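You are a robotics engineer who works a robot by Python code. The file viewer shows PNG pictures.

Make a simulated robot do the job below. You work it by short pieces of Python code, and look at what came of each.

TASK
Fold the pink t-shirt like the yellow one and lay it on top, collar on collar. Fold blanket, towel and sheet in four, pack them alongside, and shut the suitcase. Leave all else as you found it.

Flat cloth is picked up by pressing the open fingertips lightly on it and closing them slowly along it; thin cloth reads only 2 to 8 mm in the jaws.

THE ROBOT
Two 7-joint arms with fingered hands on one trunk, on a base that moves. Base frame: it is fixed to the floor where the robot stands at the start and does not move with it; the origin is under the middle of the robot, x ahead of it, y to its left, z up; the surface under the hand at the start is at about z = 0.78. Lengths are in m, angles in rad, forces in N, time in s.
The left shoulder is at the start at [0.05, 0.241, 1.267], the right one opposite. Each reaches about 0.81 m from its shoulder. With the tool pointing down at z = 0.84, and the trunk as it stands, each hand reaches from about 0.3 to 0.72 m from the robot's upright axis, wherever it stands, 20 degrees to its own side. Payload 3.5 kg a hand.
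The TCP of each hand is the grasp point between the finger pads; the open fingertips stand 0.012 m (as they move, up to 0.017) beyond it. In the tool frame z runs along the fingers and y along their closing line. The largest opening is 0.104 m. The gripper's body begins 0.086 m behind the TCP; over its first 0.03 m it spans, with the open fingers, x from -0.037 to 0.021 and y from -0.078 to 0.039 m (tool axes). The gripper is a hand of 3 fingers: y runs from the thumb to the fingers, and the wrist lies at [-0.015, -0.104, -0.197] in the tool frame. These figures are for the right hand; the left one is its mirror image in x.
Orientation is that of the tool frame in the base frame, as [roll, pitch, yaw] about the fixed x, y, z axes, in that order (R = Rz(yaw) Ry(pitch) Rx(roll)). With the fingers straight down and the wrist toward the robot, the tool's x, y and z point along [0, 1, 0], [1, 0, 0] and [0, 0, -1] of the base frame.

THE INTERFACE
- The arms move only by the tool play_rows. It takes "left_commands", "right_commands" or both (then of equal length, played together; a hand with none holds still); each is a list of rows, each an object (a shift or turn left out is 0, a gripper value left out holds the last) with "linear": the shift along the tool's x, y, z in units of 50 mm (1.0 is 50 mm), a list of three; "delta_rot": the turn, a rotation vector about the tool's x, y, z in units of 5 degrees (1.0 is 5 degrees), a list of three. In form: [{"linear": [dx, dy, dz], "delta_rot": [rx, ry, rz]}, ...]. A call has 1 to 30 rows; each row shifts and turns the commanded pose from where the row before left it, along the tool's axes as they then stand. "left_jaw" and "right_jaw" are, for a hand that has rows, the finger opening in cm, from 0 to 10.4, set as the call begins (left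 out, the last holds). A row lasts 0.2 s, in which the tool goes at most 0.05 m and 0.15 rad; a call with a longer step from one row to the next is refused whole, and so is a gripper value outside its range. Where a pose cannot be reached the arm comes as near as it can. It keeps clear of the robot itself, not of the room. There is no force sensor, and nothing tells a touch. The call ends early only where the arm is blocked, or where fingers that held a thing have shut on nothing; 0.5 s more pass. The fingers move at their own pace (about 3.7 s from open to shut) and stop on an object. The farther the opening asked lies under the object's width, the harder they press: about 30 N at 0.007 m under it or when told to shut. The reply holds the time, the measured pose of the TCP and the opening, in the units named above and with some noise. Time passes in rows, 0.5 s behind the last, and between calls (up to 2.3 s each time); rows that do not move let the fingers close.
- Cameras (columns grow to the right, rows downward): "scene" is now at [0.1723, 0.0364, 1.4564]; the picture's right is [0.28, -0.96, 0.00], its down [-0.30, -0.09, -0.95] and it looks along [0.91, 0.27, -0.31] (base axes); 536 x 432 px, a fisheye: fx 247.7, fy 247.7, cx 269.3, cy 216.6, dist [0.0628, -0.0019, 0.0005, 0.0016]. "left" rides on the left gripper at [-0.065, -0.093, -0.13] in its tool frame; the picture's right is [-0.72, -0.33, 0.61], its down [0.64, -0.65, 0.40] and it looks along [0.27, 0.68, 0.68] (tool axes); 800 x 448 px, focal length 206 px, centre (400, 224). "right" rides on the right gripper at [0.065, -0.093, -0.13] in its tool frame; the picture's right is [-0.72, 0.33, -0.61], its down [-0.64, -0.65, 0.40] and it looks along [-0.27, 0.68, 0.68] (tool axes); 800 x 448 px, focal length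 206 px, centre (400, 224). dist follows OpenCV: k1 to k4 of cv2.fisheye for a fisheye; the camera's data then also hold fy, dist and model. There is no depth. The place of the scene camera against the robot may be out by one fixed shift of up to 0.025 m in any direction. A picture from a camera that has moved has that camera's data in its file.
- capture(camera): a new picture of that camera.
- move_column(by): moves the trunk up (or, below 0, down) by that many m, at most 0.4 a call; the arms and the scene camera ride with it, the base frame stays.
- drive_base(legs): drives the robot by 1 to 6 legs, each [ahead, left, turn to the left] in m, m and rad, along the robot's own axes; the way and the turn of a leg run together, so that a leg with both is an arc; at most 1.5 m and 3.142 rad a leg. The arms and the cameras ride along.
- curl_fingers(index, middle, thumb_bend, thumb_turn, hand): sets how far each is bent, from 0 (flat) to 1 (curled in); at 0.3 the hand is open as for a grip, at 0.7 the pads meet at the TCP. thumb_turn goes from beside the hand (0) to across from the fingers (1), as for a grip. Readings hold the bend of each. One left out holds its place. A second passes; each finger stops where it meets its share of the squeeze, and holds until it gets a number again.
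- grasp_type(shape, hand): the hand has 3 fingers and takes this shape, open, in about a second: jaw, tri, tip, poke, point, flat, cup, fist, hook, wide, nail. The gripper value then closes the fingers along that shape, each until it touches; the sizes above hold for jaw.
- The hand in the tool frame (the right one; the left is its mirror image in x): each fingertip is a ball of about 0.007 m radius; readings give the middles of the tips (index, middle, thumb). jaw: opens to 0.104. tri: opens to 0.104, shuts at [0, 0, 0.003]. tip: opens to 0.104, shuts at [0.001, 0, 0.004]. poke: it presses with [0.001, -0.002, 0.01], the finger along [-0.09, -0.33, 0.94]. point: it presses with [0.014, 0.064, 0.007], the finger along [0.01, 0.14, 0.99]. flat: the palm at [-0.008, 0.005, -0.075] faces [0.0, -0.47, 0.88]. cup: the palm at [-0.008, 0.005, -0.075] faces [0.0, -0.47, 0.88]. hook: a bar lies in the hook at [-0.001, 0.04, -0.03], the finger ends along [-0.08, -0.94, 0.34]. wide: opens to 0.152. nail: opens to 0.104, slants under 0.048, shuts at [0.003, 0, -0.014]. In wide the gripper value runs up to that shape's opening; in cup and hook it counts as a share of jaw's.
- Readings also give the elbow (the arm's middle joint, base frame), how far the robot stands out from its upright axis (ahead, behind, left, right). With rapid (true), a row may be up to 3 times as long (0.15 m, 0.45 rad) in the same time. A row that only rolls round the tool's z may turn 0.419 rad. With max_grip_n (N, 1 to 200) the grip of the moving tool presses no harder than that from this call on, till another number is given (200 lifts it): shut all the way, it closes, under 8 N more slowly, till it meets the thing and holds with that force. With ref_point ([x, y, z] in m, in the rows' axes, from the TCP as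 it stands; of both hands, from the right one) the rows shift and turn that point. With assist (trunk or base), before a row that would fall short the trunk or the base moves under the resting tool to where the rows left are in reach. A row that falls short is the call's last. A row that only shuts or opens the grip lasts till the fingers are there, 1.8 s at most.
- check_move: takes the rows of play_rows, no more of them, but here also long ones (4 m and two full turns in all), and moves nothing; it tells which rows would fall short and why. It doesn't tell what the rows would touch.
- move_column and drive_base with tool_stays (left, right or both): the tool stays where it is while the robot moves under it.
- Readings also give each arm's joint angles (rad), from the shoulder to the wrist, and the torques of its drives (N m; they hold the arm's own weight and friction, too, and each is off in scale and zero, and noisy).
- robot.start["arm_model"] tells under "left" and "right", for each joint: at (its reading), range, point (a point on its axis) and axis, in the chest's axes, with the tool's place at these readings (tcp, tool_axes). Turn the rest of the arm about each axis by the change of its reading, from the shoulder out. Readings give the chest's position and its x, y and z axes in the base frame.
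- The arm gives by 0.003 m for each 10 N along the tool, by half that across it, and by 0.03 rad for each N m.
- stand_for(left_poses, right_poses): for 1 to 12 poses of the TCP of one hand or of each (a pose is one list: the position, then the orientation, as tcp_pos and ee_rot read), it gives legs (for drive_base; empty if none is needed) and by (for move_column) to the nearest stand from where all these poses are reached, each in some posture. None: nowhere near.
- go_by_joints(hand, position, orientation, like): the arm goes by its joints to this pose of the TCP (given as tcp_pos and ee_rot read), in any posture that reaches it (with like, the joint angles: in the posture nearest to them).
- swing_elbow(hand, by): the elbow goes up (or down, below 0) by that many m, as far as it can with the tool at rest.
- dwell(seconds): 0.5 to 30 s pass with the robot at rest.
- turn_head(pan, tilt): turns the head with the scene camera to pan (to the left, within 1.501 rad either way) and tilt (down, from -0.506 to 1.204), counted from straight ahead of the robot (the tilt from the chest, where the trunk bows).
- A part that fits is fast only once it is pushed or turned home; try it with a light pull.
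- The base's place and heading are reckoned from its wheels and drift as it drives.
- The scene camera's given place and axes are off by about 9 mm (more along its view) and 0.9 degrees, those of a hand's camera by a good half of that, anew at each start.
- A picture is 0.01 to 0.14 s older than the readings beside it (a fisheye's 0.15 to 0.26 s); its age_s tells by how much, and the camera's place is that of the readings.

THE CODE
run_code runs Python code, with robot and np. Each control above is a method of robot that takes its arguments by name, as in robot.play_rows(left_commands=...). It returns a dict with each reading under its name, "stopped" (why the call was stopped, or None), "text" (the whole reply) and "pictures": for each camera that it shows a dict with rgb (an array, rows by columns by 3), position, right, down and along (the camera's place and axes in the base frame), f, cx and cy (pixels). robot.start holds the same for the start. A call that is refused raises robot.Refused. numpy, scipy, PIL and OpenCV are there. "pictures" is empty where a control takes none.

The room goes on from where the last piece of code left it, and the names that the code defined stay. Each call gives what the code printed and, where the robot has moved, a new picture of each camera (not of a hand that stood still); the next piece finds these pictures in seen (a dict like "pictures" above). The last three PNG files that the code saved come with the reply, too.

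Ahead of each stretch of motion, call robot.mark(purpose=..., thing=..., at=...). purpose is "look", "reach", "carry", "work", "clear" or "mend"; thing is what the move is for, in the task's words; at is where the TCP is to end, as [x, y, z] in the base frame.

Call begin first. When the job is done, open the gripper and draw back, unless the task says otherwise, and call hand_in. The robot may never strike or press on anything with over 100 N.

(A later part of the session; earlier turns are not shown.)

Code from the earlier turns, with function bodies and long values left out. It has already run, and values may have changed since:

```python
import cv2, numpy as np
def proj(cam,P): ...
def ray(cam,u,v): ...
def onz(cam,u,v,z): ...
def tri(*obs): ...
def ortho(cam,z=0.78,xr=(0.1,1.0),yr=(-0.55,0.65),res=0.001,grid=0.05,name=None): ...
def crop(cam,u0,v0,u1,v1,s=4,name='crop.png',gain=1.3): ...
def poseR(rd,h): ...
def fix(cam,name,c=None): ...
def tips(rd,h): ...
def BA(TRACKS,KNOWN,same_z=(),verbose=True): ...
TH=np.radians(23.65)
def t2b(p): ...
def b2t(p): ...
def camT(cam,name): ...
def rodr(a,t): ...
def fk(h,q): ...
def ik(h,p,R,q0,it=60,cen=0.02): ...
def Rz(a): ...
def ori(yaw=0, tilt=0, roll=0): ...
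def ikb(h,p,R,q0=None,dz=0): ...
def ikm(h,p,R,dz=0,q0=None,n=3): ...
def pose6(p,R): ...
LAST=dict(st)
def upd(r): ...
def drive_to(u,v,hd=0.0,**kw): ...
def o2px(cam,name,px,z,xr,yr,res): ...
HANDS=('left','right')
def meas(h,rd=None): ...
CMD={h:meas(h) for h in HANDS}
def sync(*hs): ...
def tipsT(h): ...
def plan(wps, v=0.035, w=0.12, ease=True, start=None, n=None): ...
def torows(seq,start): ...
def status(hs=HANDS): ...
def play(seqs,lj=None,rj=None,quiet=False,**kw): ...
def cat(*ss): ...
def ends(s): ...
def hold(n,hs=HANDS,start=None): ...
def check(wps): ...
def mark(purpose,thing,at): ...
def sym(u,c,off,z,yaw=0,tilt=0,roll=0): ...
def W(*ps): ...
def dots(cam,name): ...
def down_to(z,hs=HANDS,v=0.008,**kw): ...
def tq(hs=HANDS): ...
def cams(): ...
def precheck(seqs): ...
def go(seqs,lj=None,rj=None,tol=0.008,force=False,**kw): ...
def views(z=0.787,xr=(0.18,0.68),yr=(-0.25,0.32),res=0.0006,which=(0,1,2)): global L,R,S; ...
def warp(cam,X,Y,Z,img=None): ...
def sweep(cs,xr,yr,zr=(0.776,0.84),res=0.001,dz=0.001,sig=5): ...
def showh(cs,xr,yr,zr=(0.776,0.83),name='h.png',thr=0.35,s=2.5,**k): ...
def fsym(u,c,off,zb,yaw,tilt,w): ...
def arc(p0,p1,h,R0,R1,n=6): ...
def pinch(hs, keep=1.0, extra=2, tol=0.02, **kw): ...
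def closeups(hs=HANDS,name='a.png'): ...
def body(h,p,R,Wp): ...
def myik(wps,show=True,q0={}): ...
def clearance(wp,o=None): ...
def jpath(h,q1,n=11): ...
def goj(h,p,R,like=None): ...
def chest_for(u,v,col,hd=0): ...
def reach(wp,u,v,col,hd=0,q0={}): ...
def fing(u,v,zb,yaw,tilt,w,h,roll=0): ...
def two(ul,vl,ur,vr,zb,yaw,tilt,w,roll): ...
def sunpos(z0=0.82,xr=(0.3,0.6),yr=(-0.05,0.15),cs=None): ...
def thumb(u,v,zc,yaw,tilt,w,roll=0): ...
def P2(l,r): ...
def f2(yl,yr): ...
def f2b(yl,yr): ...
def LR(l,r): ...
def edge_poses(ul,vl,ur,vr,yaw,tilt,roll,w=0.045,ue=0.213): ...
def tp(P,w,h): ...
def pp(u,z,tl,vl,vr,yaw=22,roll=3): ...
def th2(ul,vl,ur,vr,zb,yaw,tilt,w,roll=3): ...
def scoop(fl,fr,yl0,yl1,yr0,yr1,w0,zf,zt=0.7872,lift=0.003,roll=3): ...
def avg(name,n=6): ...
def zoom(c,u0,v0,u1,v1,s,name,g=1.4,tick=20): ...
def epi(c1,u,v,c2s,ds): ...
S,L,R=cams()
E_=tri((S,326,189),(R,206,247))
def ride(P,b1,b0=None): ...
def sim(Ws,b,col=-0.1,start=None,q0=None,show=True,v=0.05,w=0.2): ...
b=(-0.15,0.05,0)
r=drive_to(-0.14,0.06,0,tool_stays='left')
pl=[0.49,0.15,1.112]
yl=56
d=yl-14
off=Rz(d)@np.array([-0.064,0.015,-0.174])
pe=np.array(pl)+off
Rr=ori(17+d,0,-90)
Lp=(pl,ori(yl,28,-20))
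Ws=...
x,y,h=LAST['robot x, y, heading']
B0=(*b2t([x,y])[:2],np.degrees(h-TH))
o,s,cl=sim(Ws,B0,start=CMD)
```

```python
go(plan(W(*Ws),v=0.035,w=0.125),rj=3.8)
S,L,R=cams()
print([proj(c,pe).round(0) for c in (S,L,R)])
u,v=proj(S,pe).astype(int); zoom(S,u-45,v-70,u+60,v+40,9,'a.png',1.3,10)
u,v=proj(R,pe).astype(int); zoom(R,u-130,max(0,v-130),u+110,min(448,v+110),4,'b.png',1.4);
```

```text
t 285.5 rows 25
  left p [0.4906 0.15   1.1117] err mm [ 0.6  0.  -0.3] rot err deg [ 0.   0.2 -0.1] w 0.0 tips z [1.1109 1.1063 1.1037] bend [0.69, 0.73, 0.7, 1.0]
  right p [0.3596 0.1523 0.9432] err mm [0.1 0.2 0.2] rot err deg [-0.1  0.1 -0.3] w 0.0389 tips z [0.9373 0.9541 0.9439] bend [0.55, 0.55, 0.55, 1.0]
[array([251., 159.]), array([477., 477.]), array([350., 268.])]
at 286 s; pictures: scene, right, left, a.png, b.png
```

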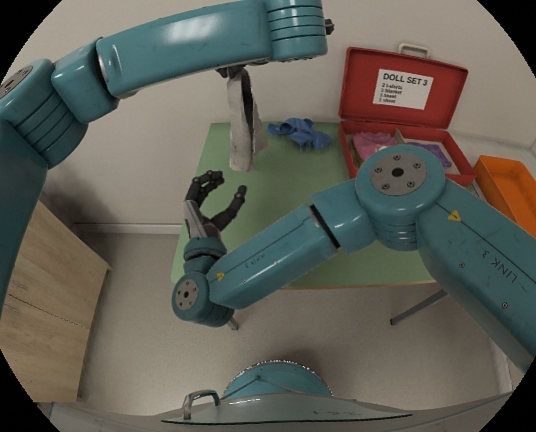

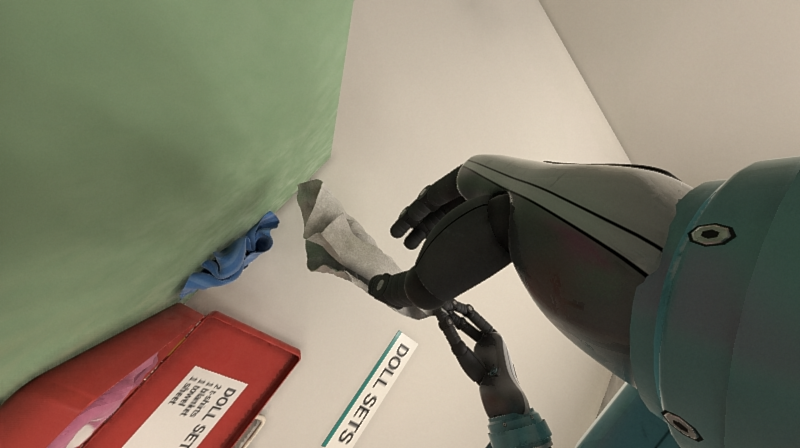

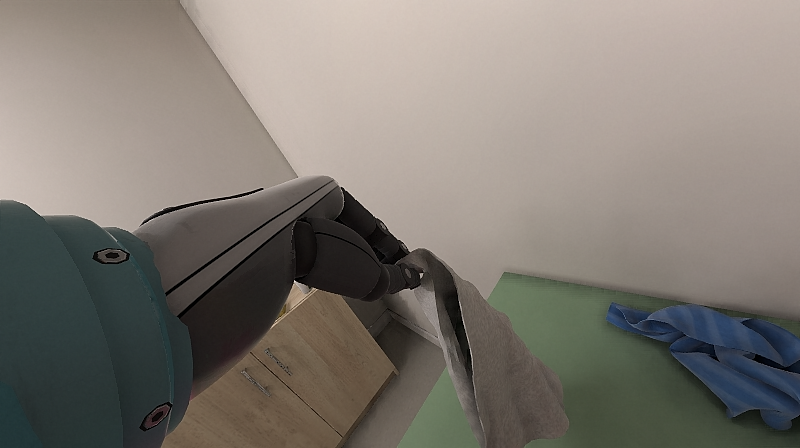

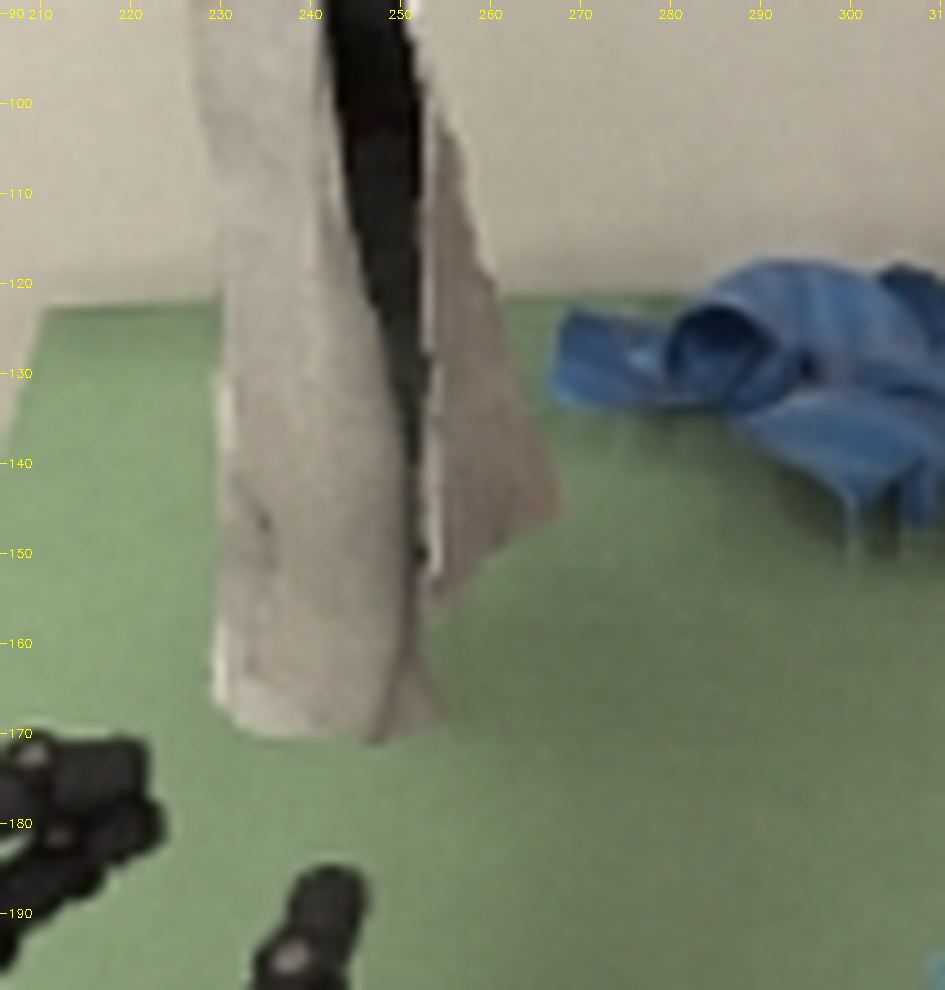

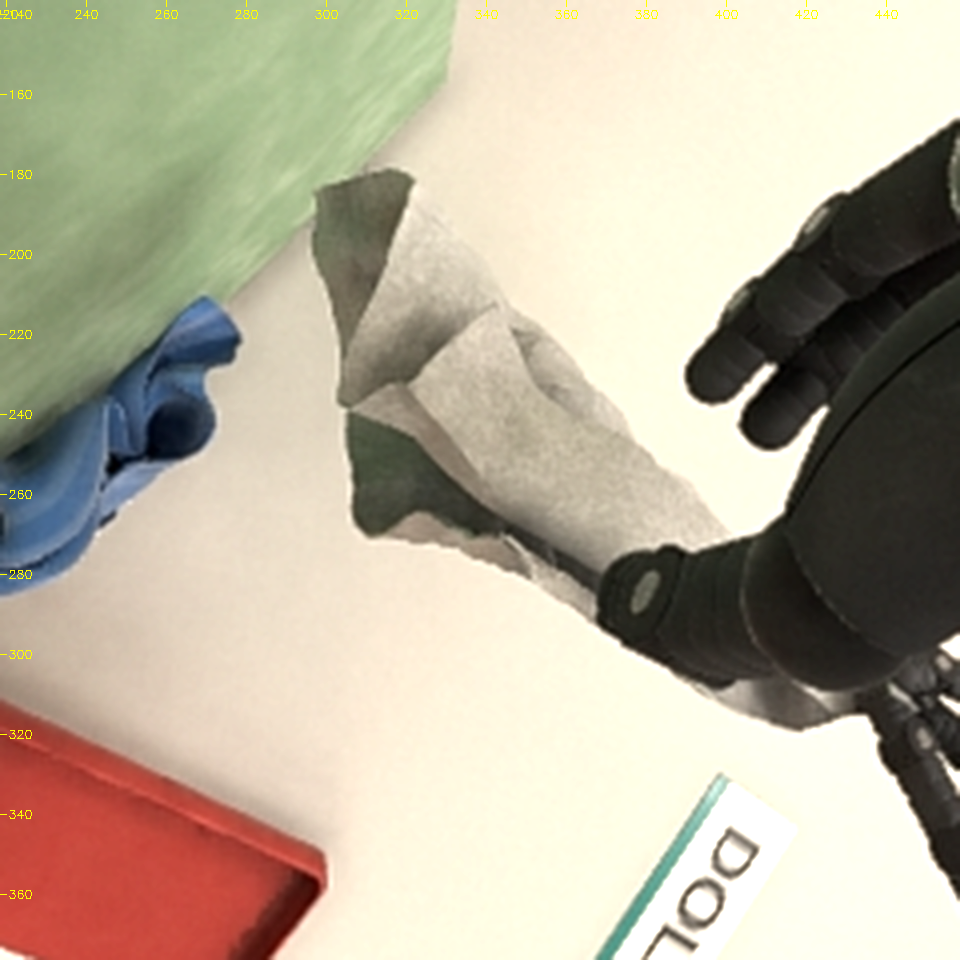

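```python
for i in range(3):
    S,L,R=avg('scene',4),avg('left',2),avg('right',4)
zoom(S,215,60,285,180,8,'a.png',1.3,10)
zoom(R,285,165,425,325,6,'b.png',1.3,10); zoom(L,400,235,600,448,4,'c.png',1.6);
print(S['position'],R['position'],L['position'])
print('E'); epi(S,253,157,[R,L],np.arange(0.46,0.60,0.015))
print('F'); epi(S,247.5,171,[R,L],np.arange(0.48,0.64,0.015))
```

```text
[0.04301812 0.06825611 1.28452012] [0.20363584 0.13515353 0.88600186] [0.42070709 0.0159593  1.19590677]
E
   0.46 [0.388 0.109 0.983] [array([386.7, 313.4]), array([432.3, 546.6])]
   0.475 [0.399 0.11  0.973] [array([376.7, 302.3]), array([446.7, 526. ])]
   0.49 [0.41  0.111 0.963] [array([367.5, 292. ]), array([459.2, 508.1])]
   0.505 [0.422 0.113 0.953] [array([359. , 282.5]), array([470.1, 492.6])]
   0.52 [0.433 0.114 0.943] [array([351.1, 273.7]), array([479.6, 478.9])]
   0.535 [0.444 0.115 0.934] [array([343.8, 265.5]), array([488.1, 466.7])]
   0.55 [0.455 0.116 0.924] [array([336.9, 257.9]), array([495.7, 455.9])]
   0.565 [0.467 0.118 0.914] [array([330.5, 250.7]), array([502.5, 446.1])]
   0.58 [0.478 0.119 0.904] [array([324.5, 244.1]), array([508.6, 437.3])]
   0.595 [0.489 0.12  0.894] [array([318.9, 237.8]), array([514.2, 429.3])]
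F
   0.48 [0.384 0.121 0.951] [array([370.4, 283.9]), array([434.4, 546.9])]
   0.495 [0.395 0.123 0.94 ] [array([360.5, 273. ]), array([446.5, 529.5])]
   0.51 [0.405 0.124 0.93 ] [array([351.3, 262.8]), array([457.1, 514.2])]
   0.525 [0.416 0.126 0.92 ] [array([342.8, 253.5]), array([466.5, 500.7])]
   0.54 [0.427 0.128 0.909] [array([334.9, 244.7]), array([474.9, 488.6])]
   0.555 [0.437 0.129 0.899] [array([327.6, 236.6]), array([482.4, 477.9])]
   0.57 [0.448 0.131 0.888] [array([320.7, 229. ]), array([489.1, 468.1])]
   0.585 [0.459 0.133 0.878] [array([314.3, 221.9]), array([495.2, 459.3])]
   0.6 [0.469 0.134 0.867] [array([308.3, 215.3]), array([500.8, 451.3])]
   0.615 [0.48  0.136 0.857] [array([302.6, 209. ]), array([505.9, 443.9])]
   0.63 [0.49  0.138 0.846] [array([297.3, 203.1]), array([510.5, 437.2])]
at 286 s; pictures: a.png, b.png, c.png
```

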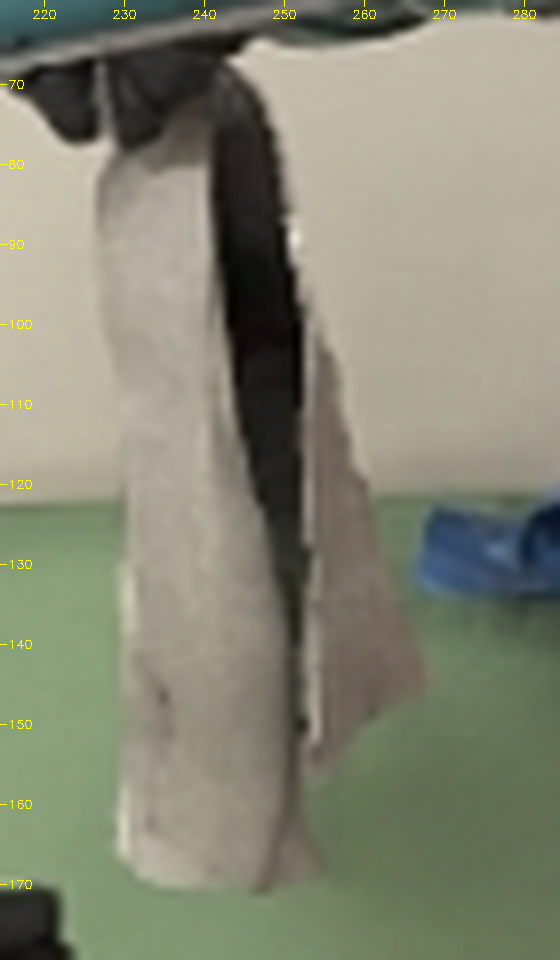

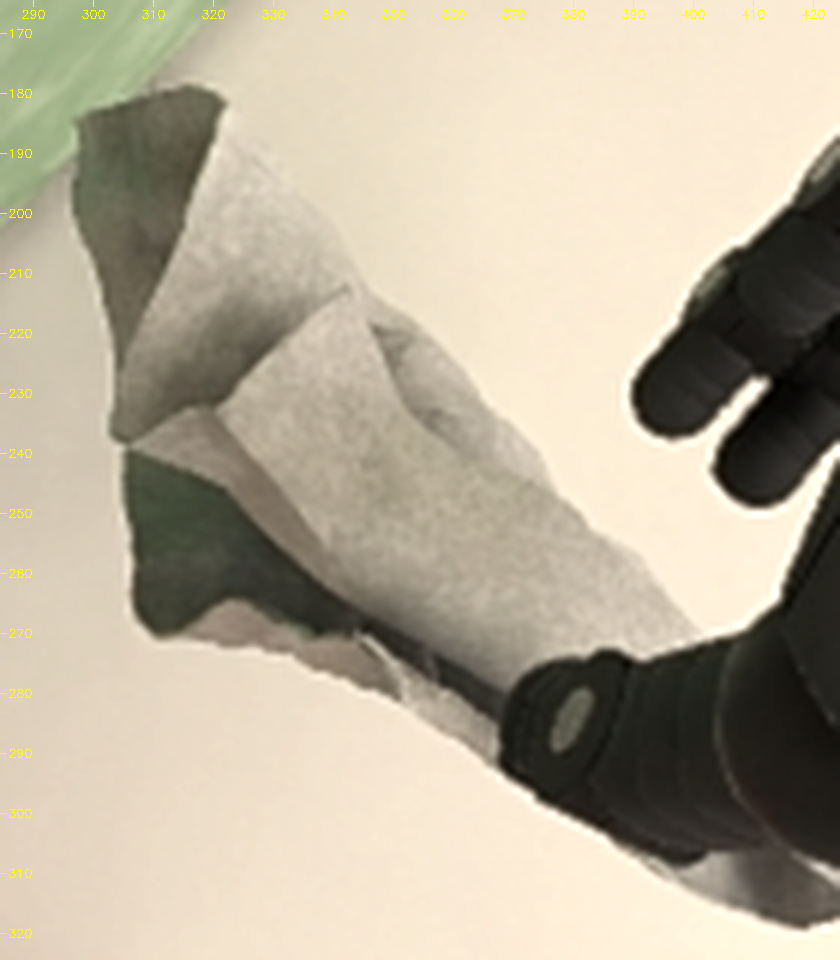

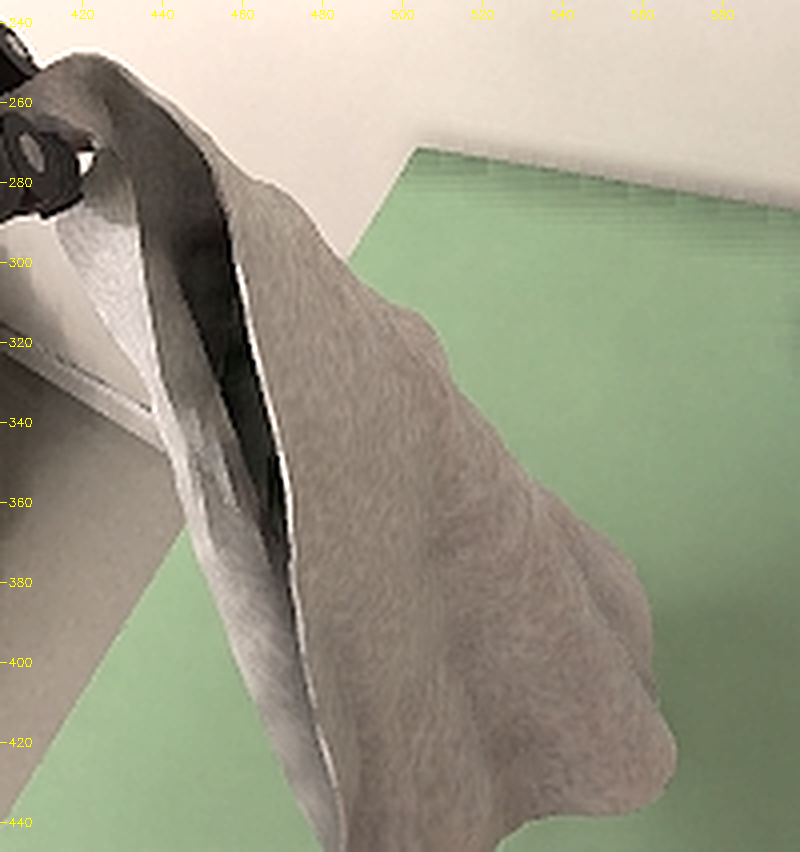

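```python
def curve3(c1,pts,c2,poly,dr=(0.3,0.7)):
    poly=np.array(poly,float); pp_=np.vstack([np.linspace(a,b,30) for a,b in zip(poly[:-1],poly[1:])]); out=[]
    for u,v in pts:
        d=ray(c1,u,v); d=d/np.linalg.norm(d); P=c1['position']+np.outer(np.arange(*dr,0.0005),d); uv=proj(c2,P)
        D=np.linalg.norm(uv[:,None]-pp_[None],axis=2).min(1); i=np.nanargmin(D); out.append(P[i]); print((u,v),P[i].round(3),D[i].round(1),uv[i].round(0))
    return np.array(out)
Lh=[(448,268),(455,280),(458,297),(462,315),(466,330),(471,355),(472.5,380),(478,410),(485,438),(486,448)]
HE=curve3(S,[(249,80),(250.5,88),(252,97),(253,106),(253,115),(253.5,124),(254,133),(254,142)],L,Lh)
print('E',tri((S,253,157),(R,344,270)))
print('F fold',tri((S,247.5,171),(R,321,232)),tri((S,229,166),(R,343,212)),'F',tri((S,255,168),(R,305,239)))
print('E hem low',tri((S,260,149),(R,322,264)),tri((S,268,144),(R,310,270),(L,563,432)))
HF=curve3(S,[(241,85),(241.5,95),(243,105),(245,115),(248,125)],L,[(432,275),(434,295),(437,320),(441,335),(448,360),(460,390),(470,410)])
HF2=curve3(S,[(241.5,95),(243,105),(245,115),(248,125),(250.5,135)],L,[(440,290),(446,310),(455,335),(462,355),(469,378)])
```

```text
(249, 80) [0.501 0.116 1.082] 0.1 [457. 292.]
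(250.5, 88) [0.493 0.114 1.069] 0.1 [462. 312.]
(252, 97) [0.487 0.112 1.053] 0.2 [467. 335.]
(253, 106) [0.479 0.11  1.037] 0.3 [471. 358.]
(253, 115) [0.471 0.111 1.021] 0.2 [472. 380.]
(253.5, 124) [0.464 0.111 1.004] 0.3 [476. 401.]
(254, 133) [0.458 0.11  0.986] 0.4 [481. 421.]
(254, 142) [0.454 0.111 0.966] 0.1 [485. 439.]
E (array([0.44029631, 0.11324869, 0.93652146]), [0.0015, 0.0015])
F fold (array([0.44514478, 0.12977176, 0.8906785 ]), [0.0009, 0.0009]) (array([0.45805156, 0.16821368, 0.89521662]), [0.0058, 0.0058]) F (array([0.46212524, 0.1132191 , 0.88316236]), [0.0018, 0.0018])
E hem low (array([0.48686894, 0.09978096, 0.91935038]), [0.0028, 0.0028]) (array([0.50794477, 0.08103895, 0.91518577]), [0.0041, 0.0023, 0.002])
(241, 85) [0.487 0.131 1.079] 0.4 [435. 303.]
(241.5, 95) [0.479 0.131 1.061] 0.0 [439. 326.]
(243, 105) [0.473 0.129 1.043] 0.4 [445. 349.]
(245, 115) [0.467 0.126 1.024] 0.1 [452. 371.]
(248, 125) [0.462 0.121 1.004] 0.2 [463. 396.]
(241.5, 95) [0.493 0.132 1.055] 0.1 [449. 318.]
(243, 105) [0.488 0.131 1.035] 0.2 [456. 338.]
(245, 115) [0.482 0.128 1.014] 0.2 [464. 360.]
(248, 125) [0.477 0.123 0.993] 7.5 [474. 383.]
(250.5, 135) [0.485 0.121 0.962] 29.5 [492. 397.]
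at 286 s; pictures: none, as the robot has not moved
```

```python
def fpose(pt,R_,w,h='right'):
    return (np.array(pt)-R_@np.array([0.003 if h=='left' else -0.003,w/2+0.007,0.0042]),R_)
Rr=ori(90,0,-78); w=0.039
Q=[fpose(p,Rr,w) for p in ([0.40,0.135,1.00],[0.452,0.1225,1.04],[0.497,0.121,1.04])]
Q2=[fpose(p,Rr,w) for p in ([0.484,0.116,1.0],[0.471,0.108,0.97],[0.459,0.102,0.946])]
sim([LR(CMD['left'],q) for q in Q+Q2],B0,start=CMD)
go(cat(plan({'right':Q[:2]},v=0.03,ease=True),plan({'right':Q[2:]},v=0.014,start={'right':Q[1]})))
S,L,R=cams()
zoom(S,215,60,300,180,8,'a.png',1.3,10); zoom(L,400,235,600,448,4,'b.png',1.6); zoom(R,300,170,480,340,5,'c.png',1.4);
```

```text
l 32 34 34 34 34 34 34 34
   r 30 51 43 46 60 63 61 59
   c 14 13 11  7  5  5 10 15
t 289.3 rows 16
  right p [0.4929 0.0944 1.0379] err mm [ 0.6 -0.1 -0. ] rot err deg [ 0.1  0.  -0.2] w 0.0389 tips z [1.0315 1.0478 1.038 ] bend [0.55, 0.55, 0.55, 1.0]
at 290 s; pictures: scene, right, a.png, b.png, c.png
```

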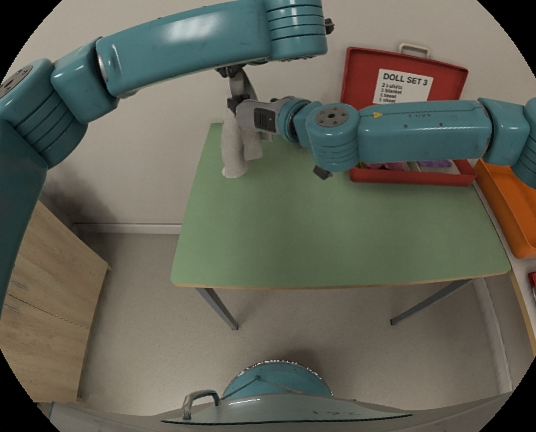

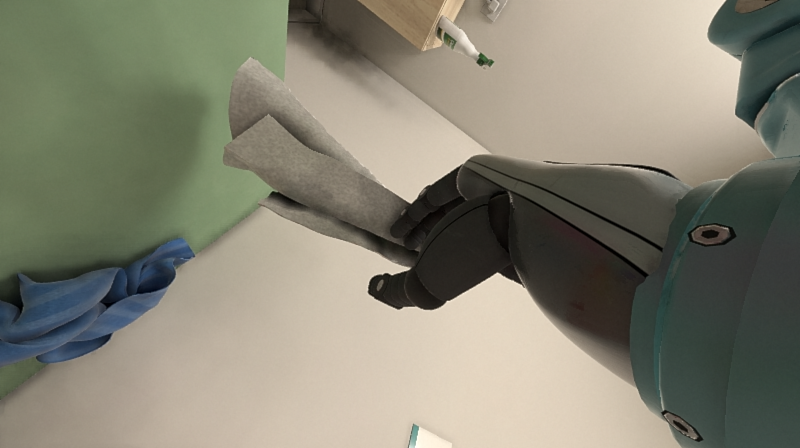

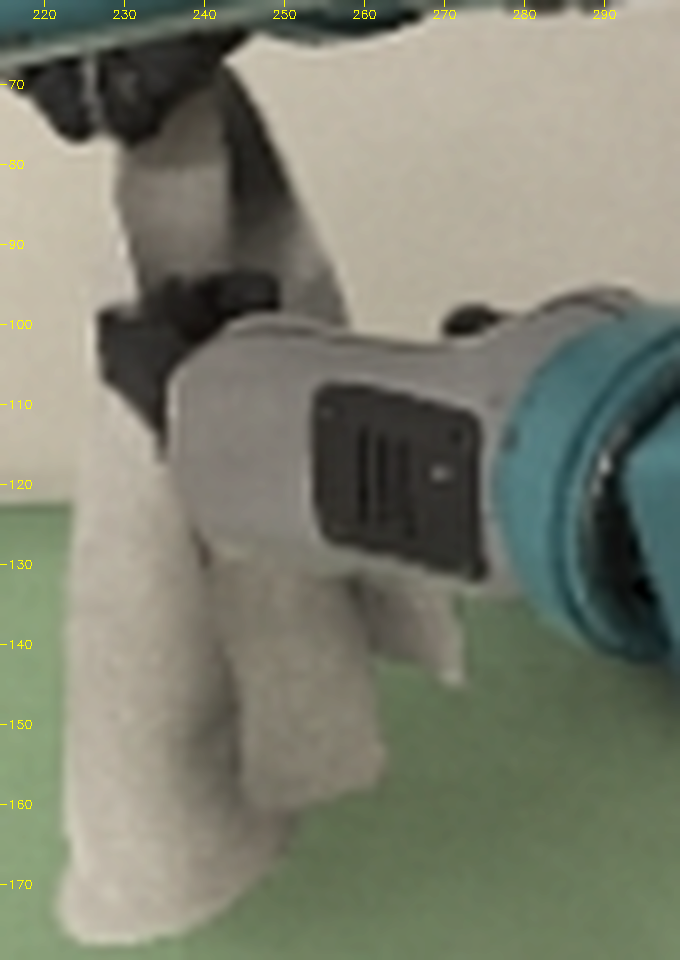

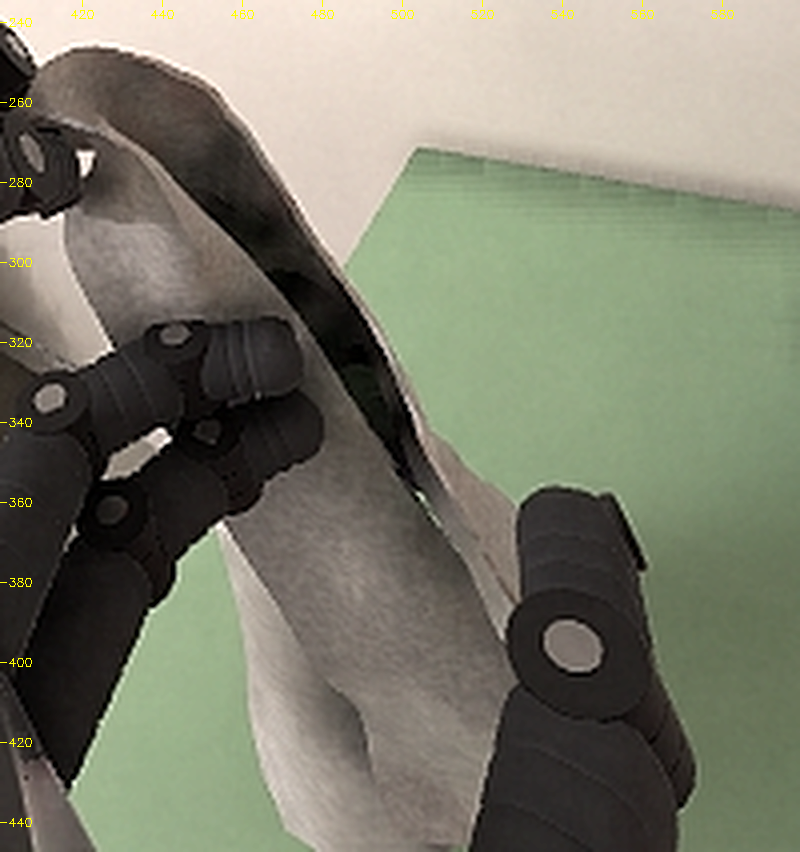

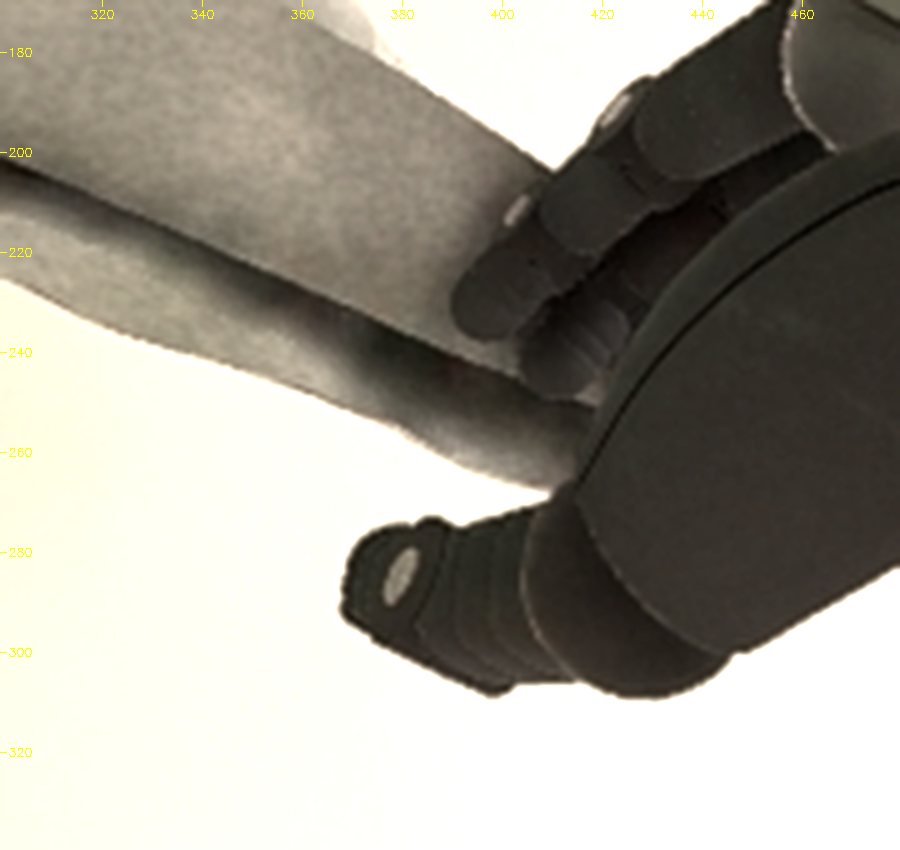

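```python
for i in range(3):
    S,L,R=avg('scene',4),avg('left',2),avg('right',4)
zoom(S,215,100,290,185,10,'a.png',1.3,10); zoom(L,400,235,600,448,4,'b.png',1.6); zoom(R,210,45,430,280,4,'c.png',1.4);
print(tri((S,272,145),(R,260,203)), tri((S,262,156),(R,223,150)),tri((S,246,160),(R,268,114)),tri((S,222,174),(R,251,57)))
```

```text
(array([0.48843854, 0.07281106, 0.93615945]), [0.0053, 0.0053]) (array([0.50526949, 0.10004262, 0.88261248]), [0.0, 0.0]) (array([0.48170685, 0.13677607, 0.89058118]), [0.0005, 0.0005]) (array([0.49468906, 0.20528932, 0.82140229]), [0.0086, 0.0086])
at 291 s; pictures: a.png, b.png, c.png
```

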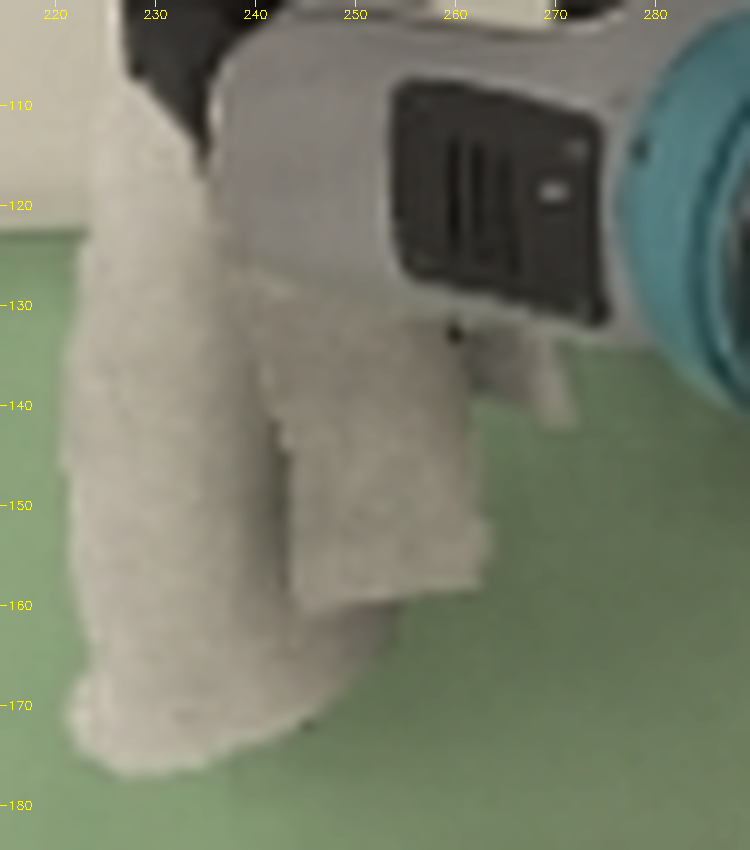

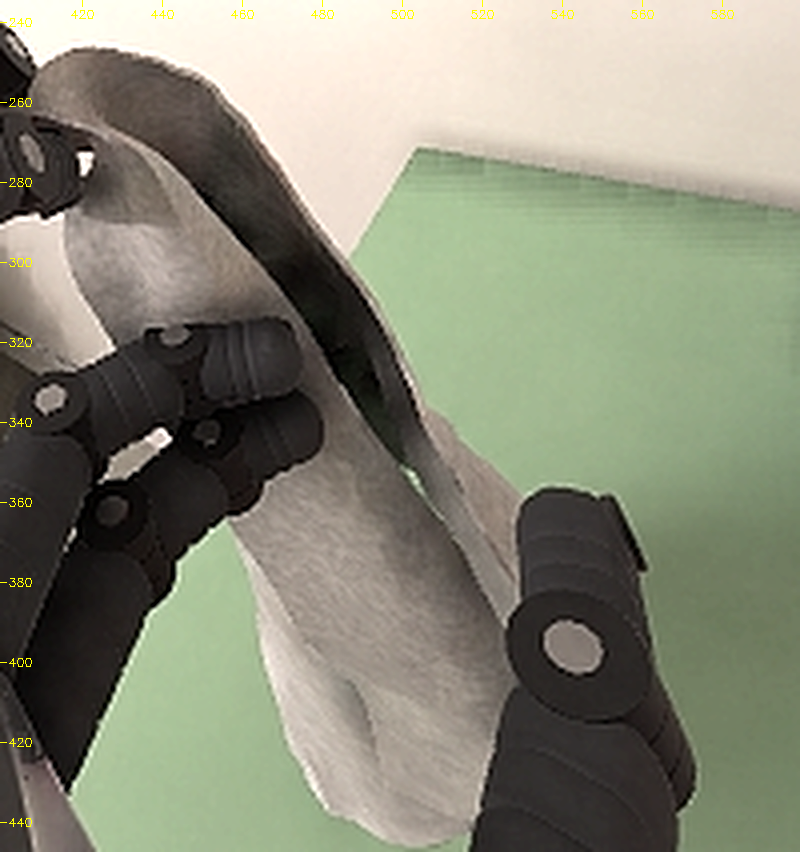

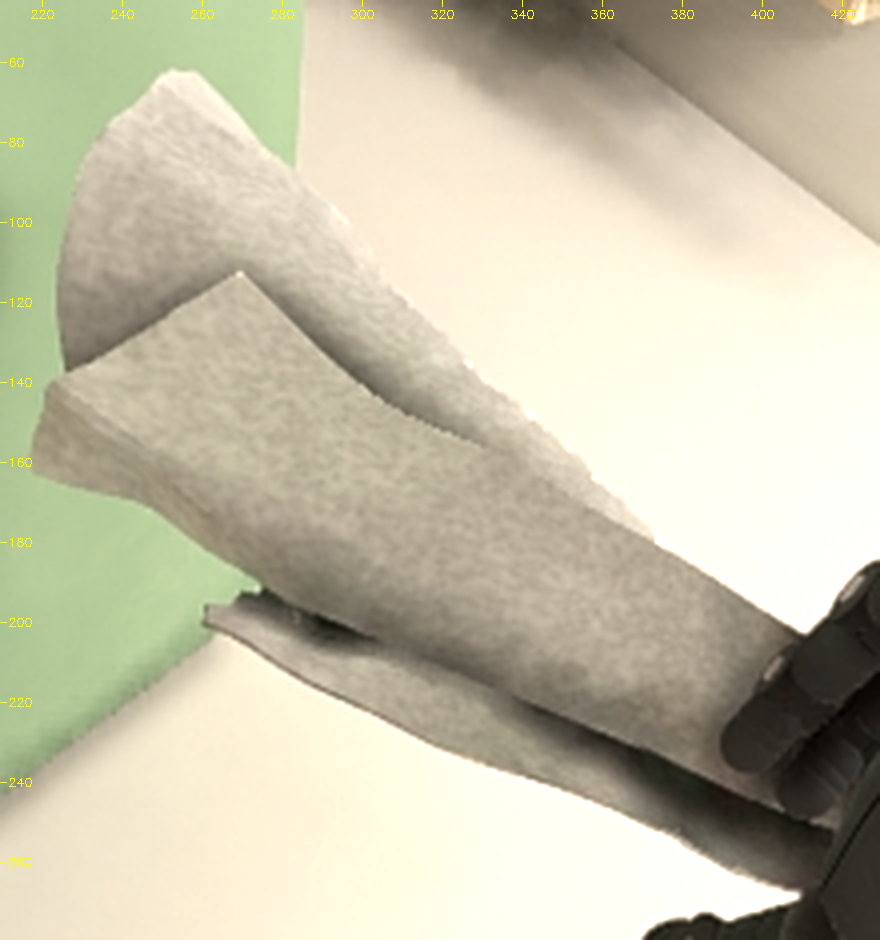

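```python
pl=np.array([0.49,0.15,1.142]); Lp=(pl,ori(25,28,-20))
pf=pl+Rz(25-56)@(np.array([0.462,0.113,0.883])-[0.49,0.15,1.112]); print(pf)
Rr=ori(8,0,95)
Ws=[LR(([0.49,0.15,1.12],ori(50,28,-20)),([0.435,0.06,1.025],ori(78,0,-62))),
    LR(([0.49,0.15,1.135],ori(33,28,-20)),([0.40,0.0,0.97],ori(30,0,15))),
    LR(Lp,(pf-0.085*Rr[:,2]+[-0.005,0,0.008],Rr))]
sim(Ws,B0,start=CMD)
mark('mend','towel',pf)
go(plan(W(*Ws),v=0.035,w=0.13))
for i in range(4):
    S,L,R=avg('scene',4),avg('left',2),avg('right',4)
print([proj(c,pf).round(0) for c in (S,L,R)])
u,v=proj(S,pf).astype(int); zoom(S,u-45,v-70,u+60,v+40,9,'a.png',1.3,10)
u,v=proj(R,pf).astype(int); zoom(R,u-130,max(0,v-130),u+110,min(448,v+110),4,'b.png',1.4);
```

```text
[0.44694291 0.13270588 0.913     ]
   l 32 36 39 42 44 47 50 53 53 53 53 53 53 53 53 53 53 53
   r 55 48 47 48 49 52 55 60 65 71 74 77 83 90 72 55 43 34
   c  4  4  4  4  4  4  5  6  7  9 11 13 15 17 20 22 22 22
t 297.5 rows 29
  left p [0.4901 0.1501 1.1417] err mm [ 0.1  0.1 -0.3] rot err deg [ 0.2  0.2 -0.1] w 0.0 tips z [1.1409 1.1359 1.1337] bend [0.69, 0.72, 0.7, 1.0]
  right p [0.4539 0.0483 0.9136] err mm [ 0.2 -0.6  0. ] rot err deg [ 0.3 -0.1 -0.2] w 0.0389 tips z [0.9198 0.9032 0.9131] bend [0.55, 0.55, 0.55, 1.0]
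[array([246., 164.]), array([516., 470.]), array([357., 279.])]
at 298 s; pictures: scene, right, left, a.png, b.png
```

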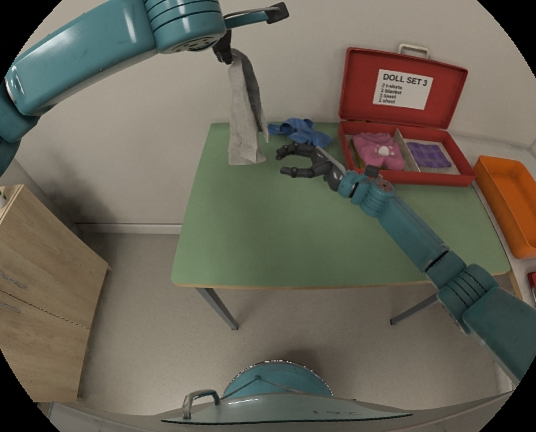

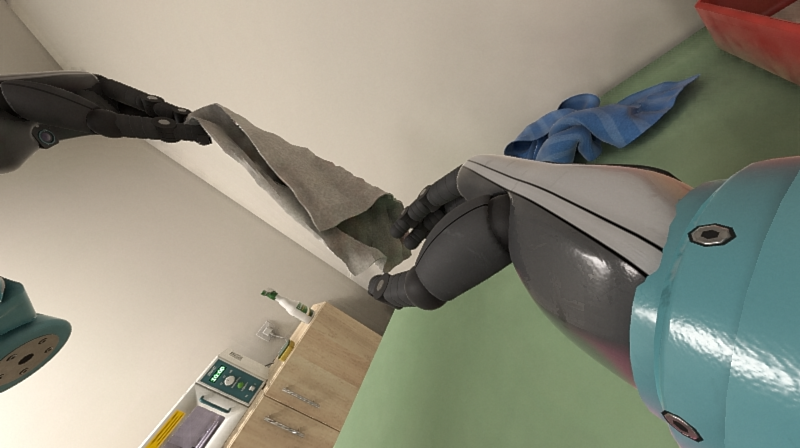

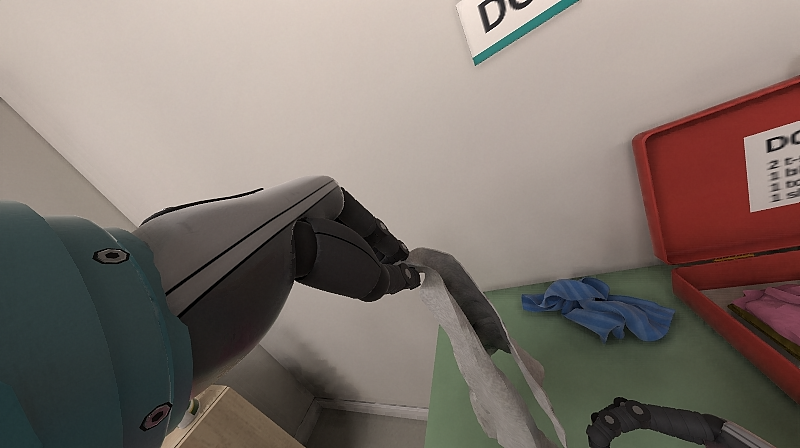

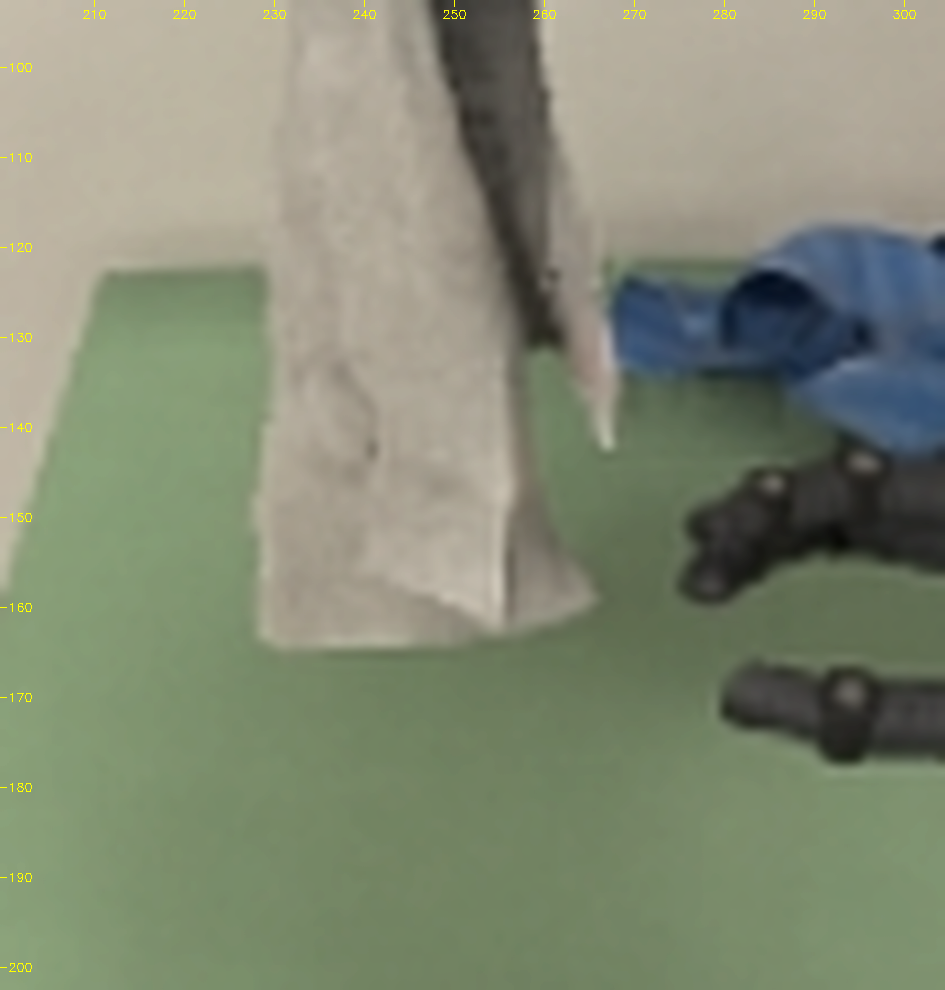

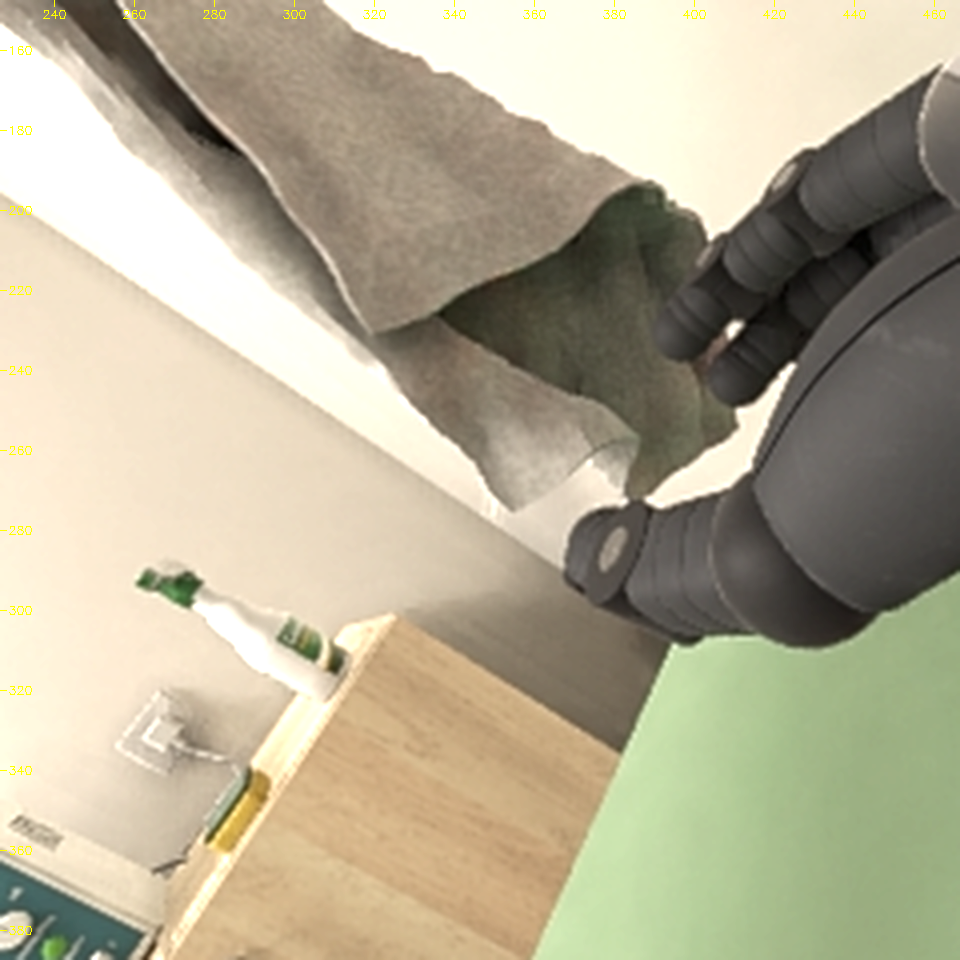

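```python
zoom(L,400,235,620,448,4,'a.png',1.6)
print('E',tri((S,267,142.5),(R,320,231)))
print('Ehem up'); HE=curve3(S,[(261,100),(262.5,110),(264.5,120),(266.5,130)],R,[(230,115),(257,148),(272,170),(290,190),(305,208),(320,231)])
print('Ehem low'); curve3(S,[(264.5,138),(262,132)],R,[(320,231),(337,226),(355,215),(370,205),(380,195)])
print('F',tri((S,255,162),(R,354,275)),tri((S,265.5,159),(R,377,247)),tri((S,265.5,159),(R,385,258)))
print('F ridge'); curve3(S,[(254,120),(256,130),(256,140),(256,150)],R,[(260,182),(290,212),(322,240),(340,258),(354,275)])
print('F edge2'); curve3(S,[(258,135),(259,145),(262,153)],R,[(310,205),(337,226),(355,238),(377,247)])
```

```text
E (array([0.44708471, 0.08395942, 0.97205424]), [0.0013, 0.0013])
Ehem up
(261, 100) [0.477 0.094 1.051] 0.2 [265. 160.]
(262.5, 110) [0.47  0.092 1.033] 0.3 [277. 176.]
(264.5, 120) [0.464 0.088 1.014] 0.2 [291. 192.]
(266.5, 130) [0.457 0.085 0.994] 0.2 [306. 209.]
Ehem low
(264.5, 138) [0.475 0.09  0.961] 0.1 [346. 220.]
(262, 132) [0.51  0.097 0.952] 0.2 [369. 206.]
F (array([0.44178915, 0.11153786, 0.92203366]), [0.0002, 0.0002]) (array([0.46554126, 0.08840058, 0.917352  ]), [0.0063, 0.0063]) (array([0.46634665, 0.08980281, 0.90848348]), [0.0002, 0.0002])
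F ridge
(254, 120) [0.458 0.108 1.018] 0.6 [281. 203.]
(256, 130) [0.454 0.106 0.997] 0.3 [298. 219.]
(256, 140) [0.452 0.107 0.974] 0.5 [317. 236.]
(256, 150) [0.448 0.108 0.95 ] 0.2 [335. 253.]
F edge2
(258, 135) [0.471 0.104 0.972] 0.3 [331. 221.]
(259, 145) [0.471 0.103 0.945] 0.2 [354. 237.]
(262, 153) [0.474 0.098 0.919] 0.7 [377. 248.]
at 298 s; pictures: a.png
```

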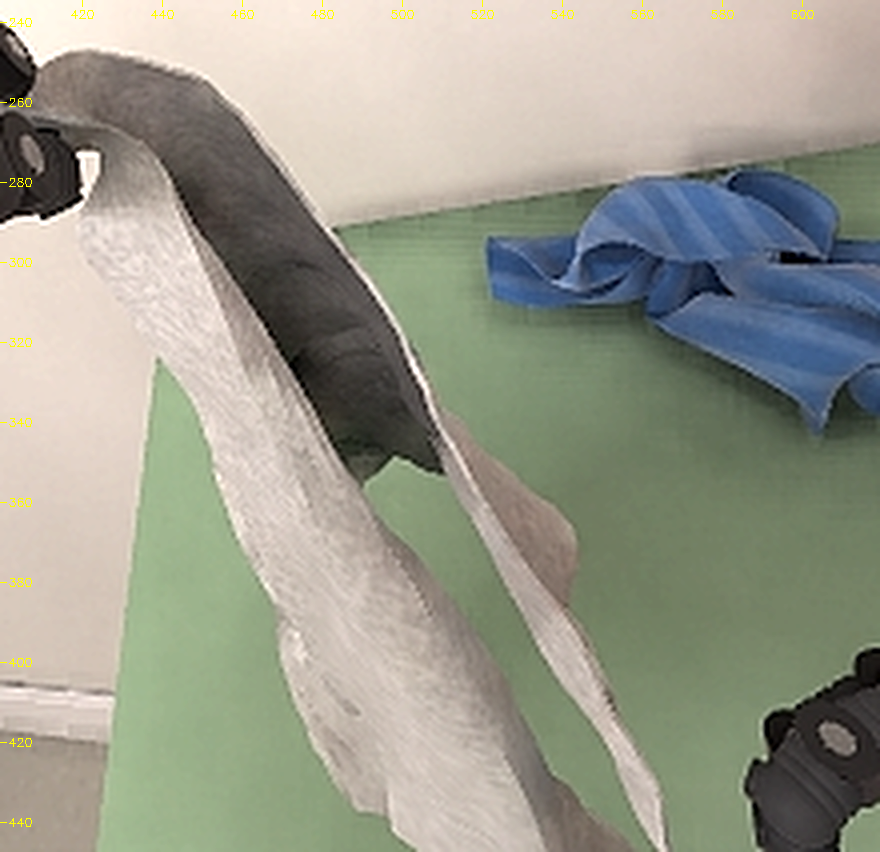

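```python
def tpose(pt,R_,w): return (np.array(pt)-R_@np.array([0,-(w/2+0.0085),0.003]),R_)
for yw,rl in ((-75,80),(-62,80),(-50,80)):
    Rr=ori(yw,0,rl); w=0.039
    Q=[([0.425,0.03,0.94],ori(-25,0,88)),tpose([0.415,0.095,0.979],Rr,w),tpose([0.462,0.0955,0.979],Rr,w)]
    Ws=[LR(CMD['left'],q) for q in Q]+[LR(([0.49,0.16,1.11],ori(-15,15,-10)),([0.42,0.04,1.02],ori(-40,0,45))),LR(([0.48,0.16,1.085],ori(-65,5,0)),([0.345,0.025,1.085],ori(-20,5,0)))]
    print(yw); sim(Ws,B0,start=CMD)
```

```text
-75
   l 43 43 43 43 43 43 43 43 46 60 71 76 83 91 99 99 91 80
   r 49 52 45 39 41 50 44 32 33 40 34 23 11 10  4 -- -- --
   c 22 22 21 19 17 15 13 12 12 10  8  7  7  7  7  8  9 11
-62
   l 43 43 43 43 43 43 43 50 67 74 82 91 99 99 92 80
   r 49 52 44 36 37 45 49 37 32 20 10 10  4 -- -- --
   c 22 22 21 19 16 14 12 11  9  7  7  7  7  8  9 11
-50
   l 43 43 43 43 43 43 50 68 74 83 92 99 99 91 80
   r 48 52 45 33 32 34 29 19 11  8 10  4 -- -- --
   c 22 22 22 18 14 13 11  9  7  7  7  7  8  9 11
at 298 s; pictures: none, as the robot has not moved
```

```python
Rr=ori(-72,0,80); w=0.039
Q=[([0.425,0.03,0.94],ori(-25,0,88)),tpose([0.412,0.094,0.979],Rr,w)]
Q2=[tpose([0.461,0.0955,0.979],Rr,w)]
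mark('reach','towel',Q2[0][0])
go(cat(plan({'right':Q},v=0.03,w=0.13),plan({'right':Q2},v=0.014,start={'right':Q[1]})))
for i in range(2): S,L,R=avg('scene',3),avg('left',2),avg('right',3)
zoom(S,230,105,310,185,10,'a.png',1.3,10); zoom(L,450,320,650,448,5,'b.png',1.6); zoom(R,300,170,480,340,5,'c.png',1.4);
```

```text
t 302.0 rows 20
  right p [0.4671 0.0682 0.9794] err mm [ 0.2  0.2 -0.1] rot err deg [ 0.3  0.1 -0. ] w 0.0389 tips z [0.9845 0.9678 0.9784] bend [0.55, 0.55, 0.55, 1.0]
at 302 s; pictures: scene, right, a.png, b.png, c.png
```

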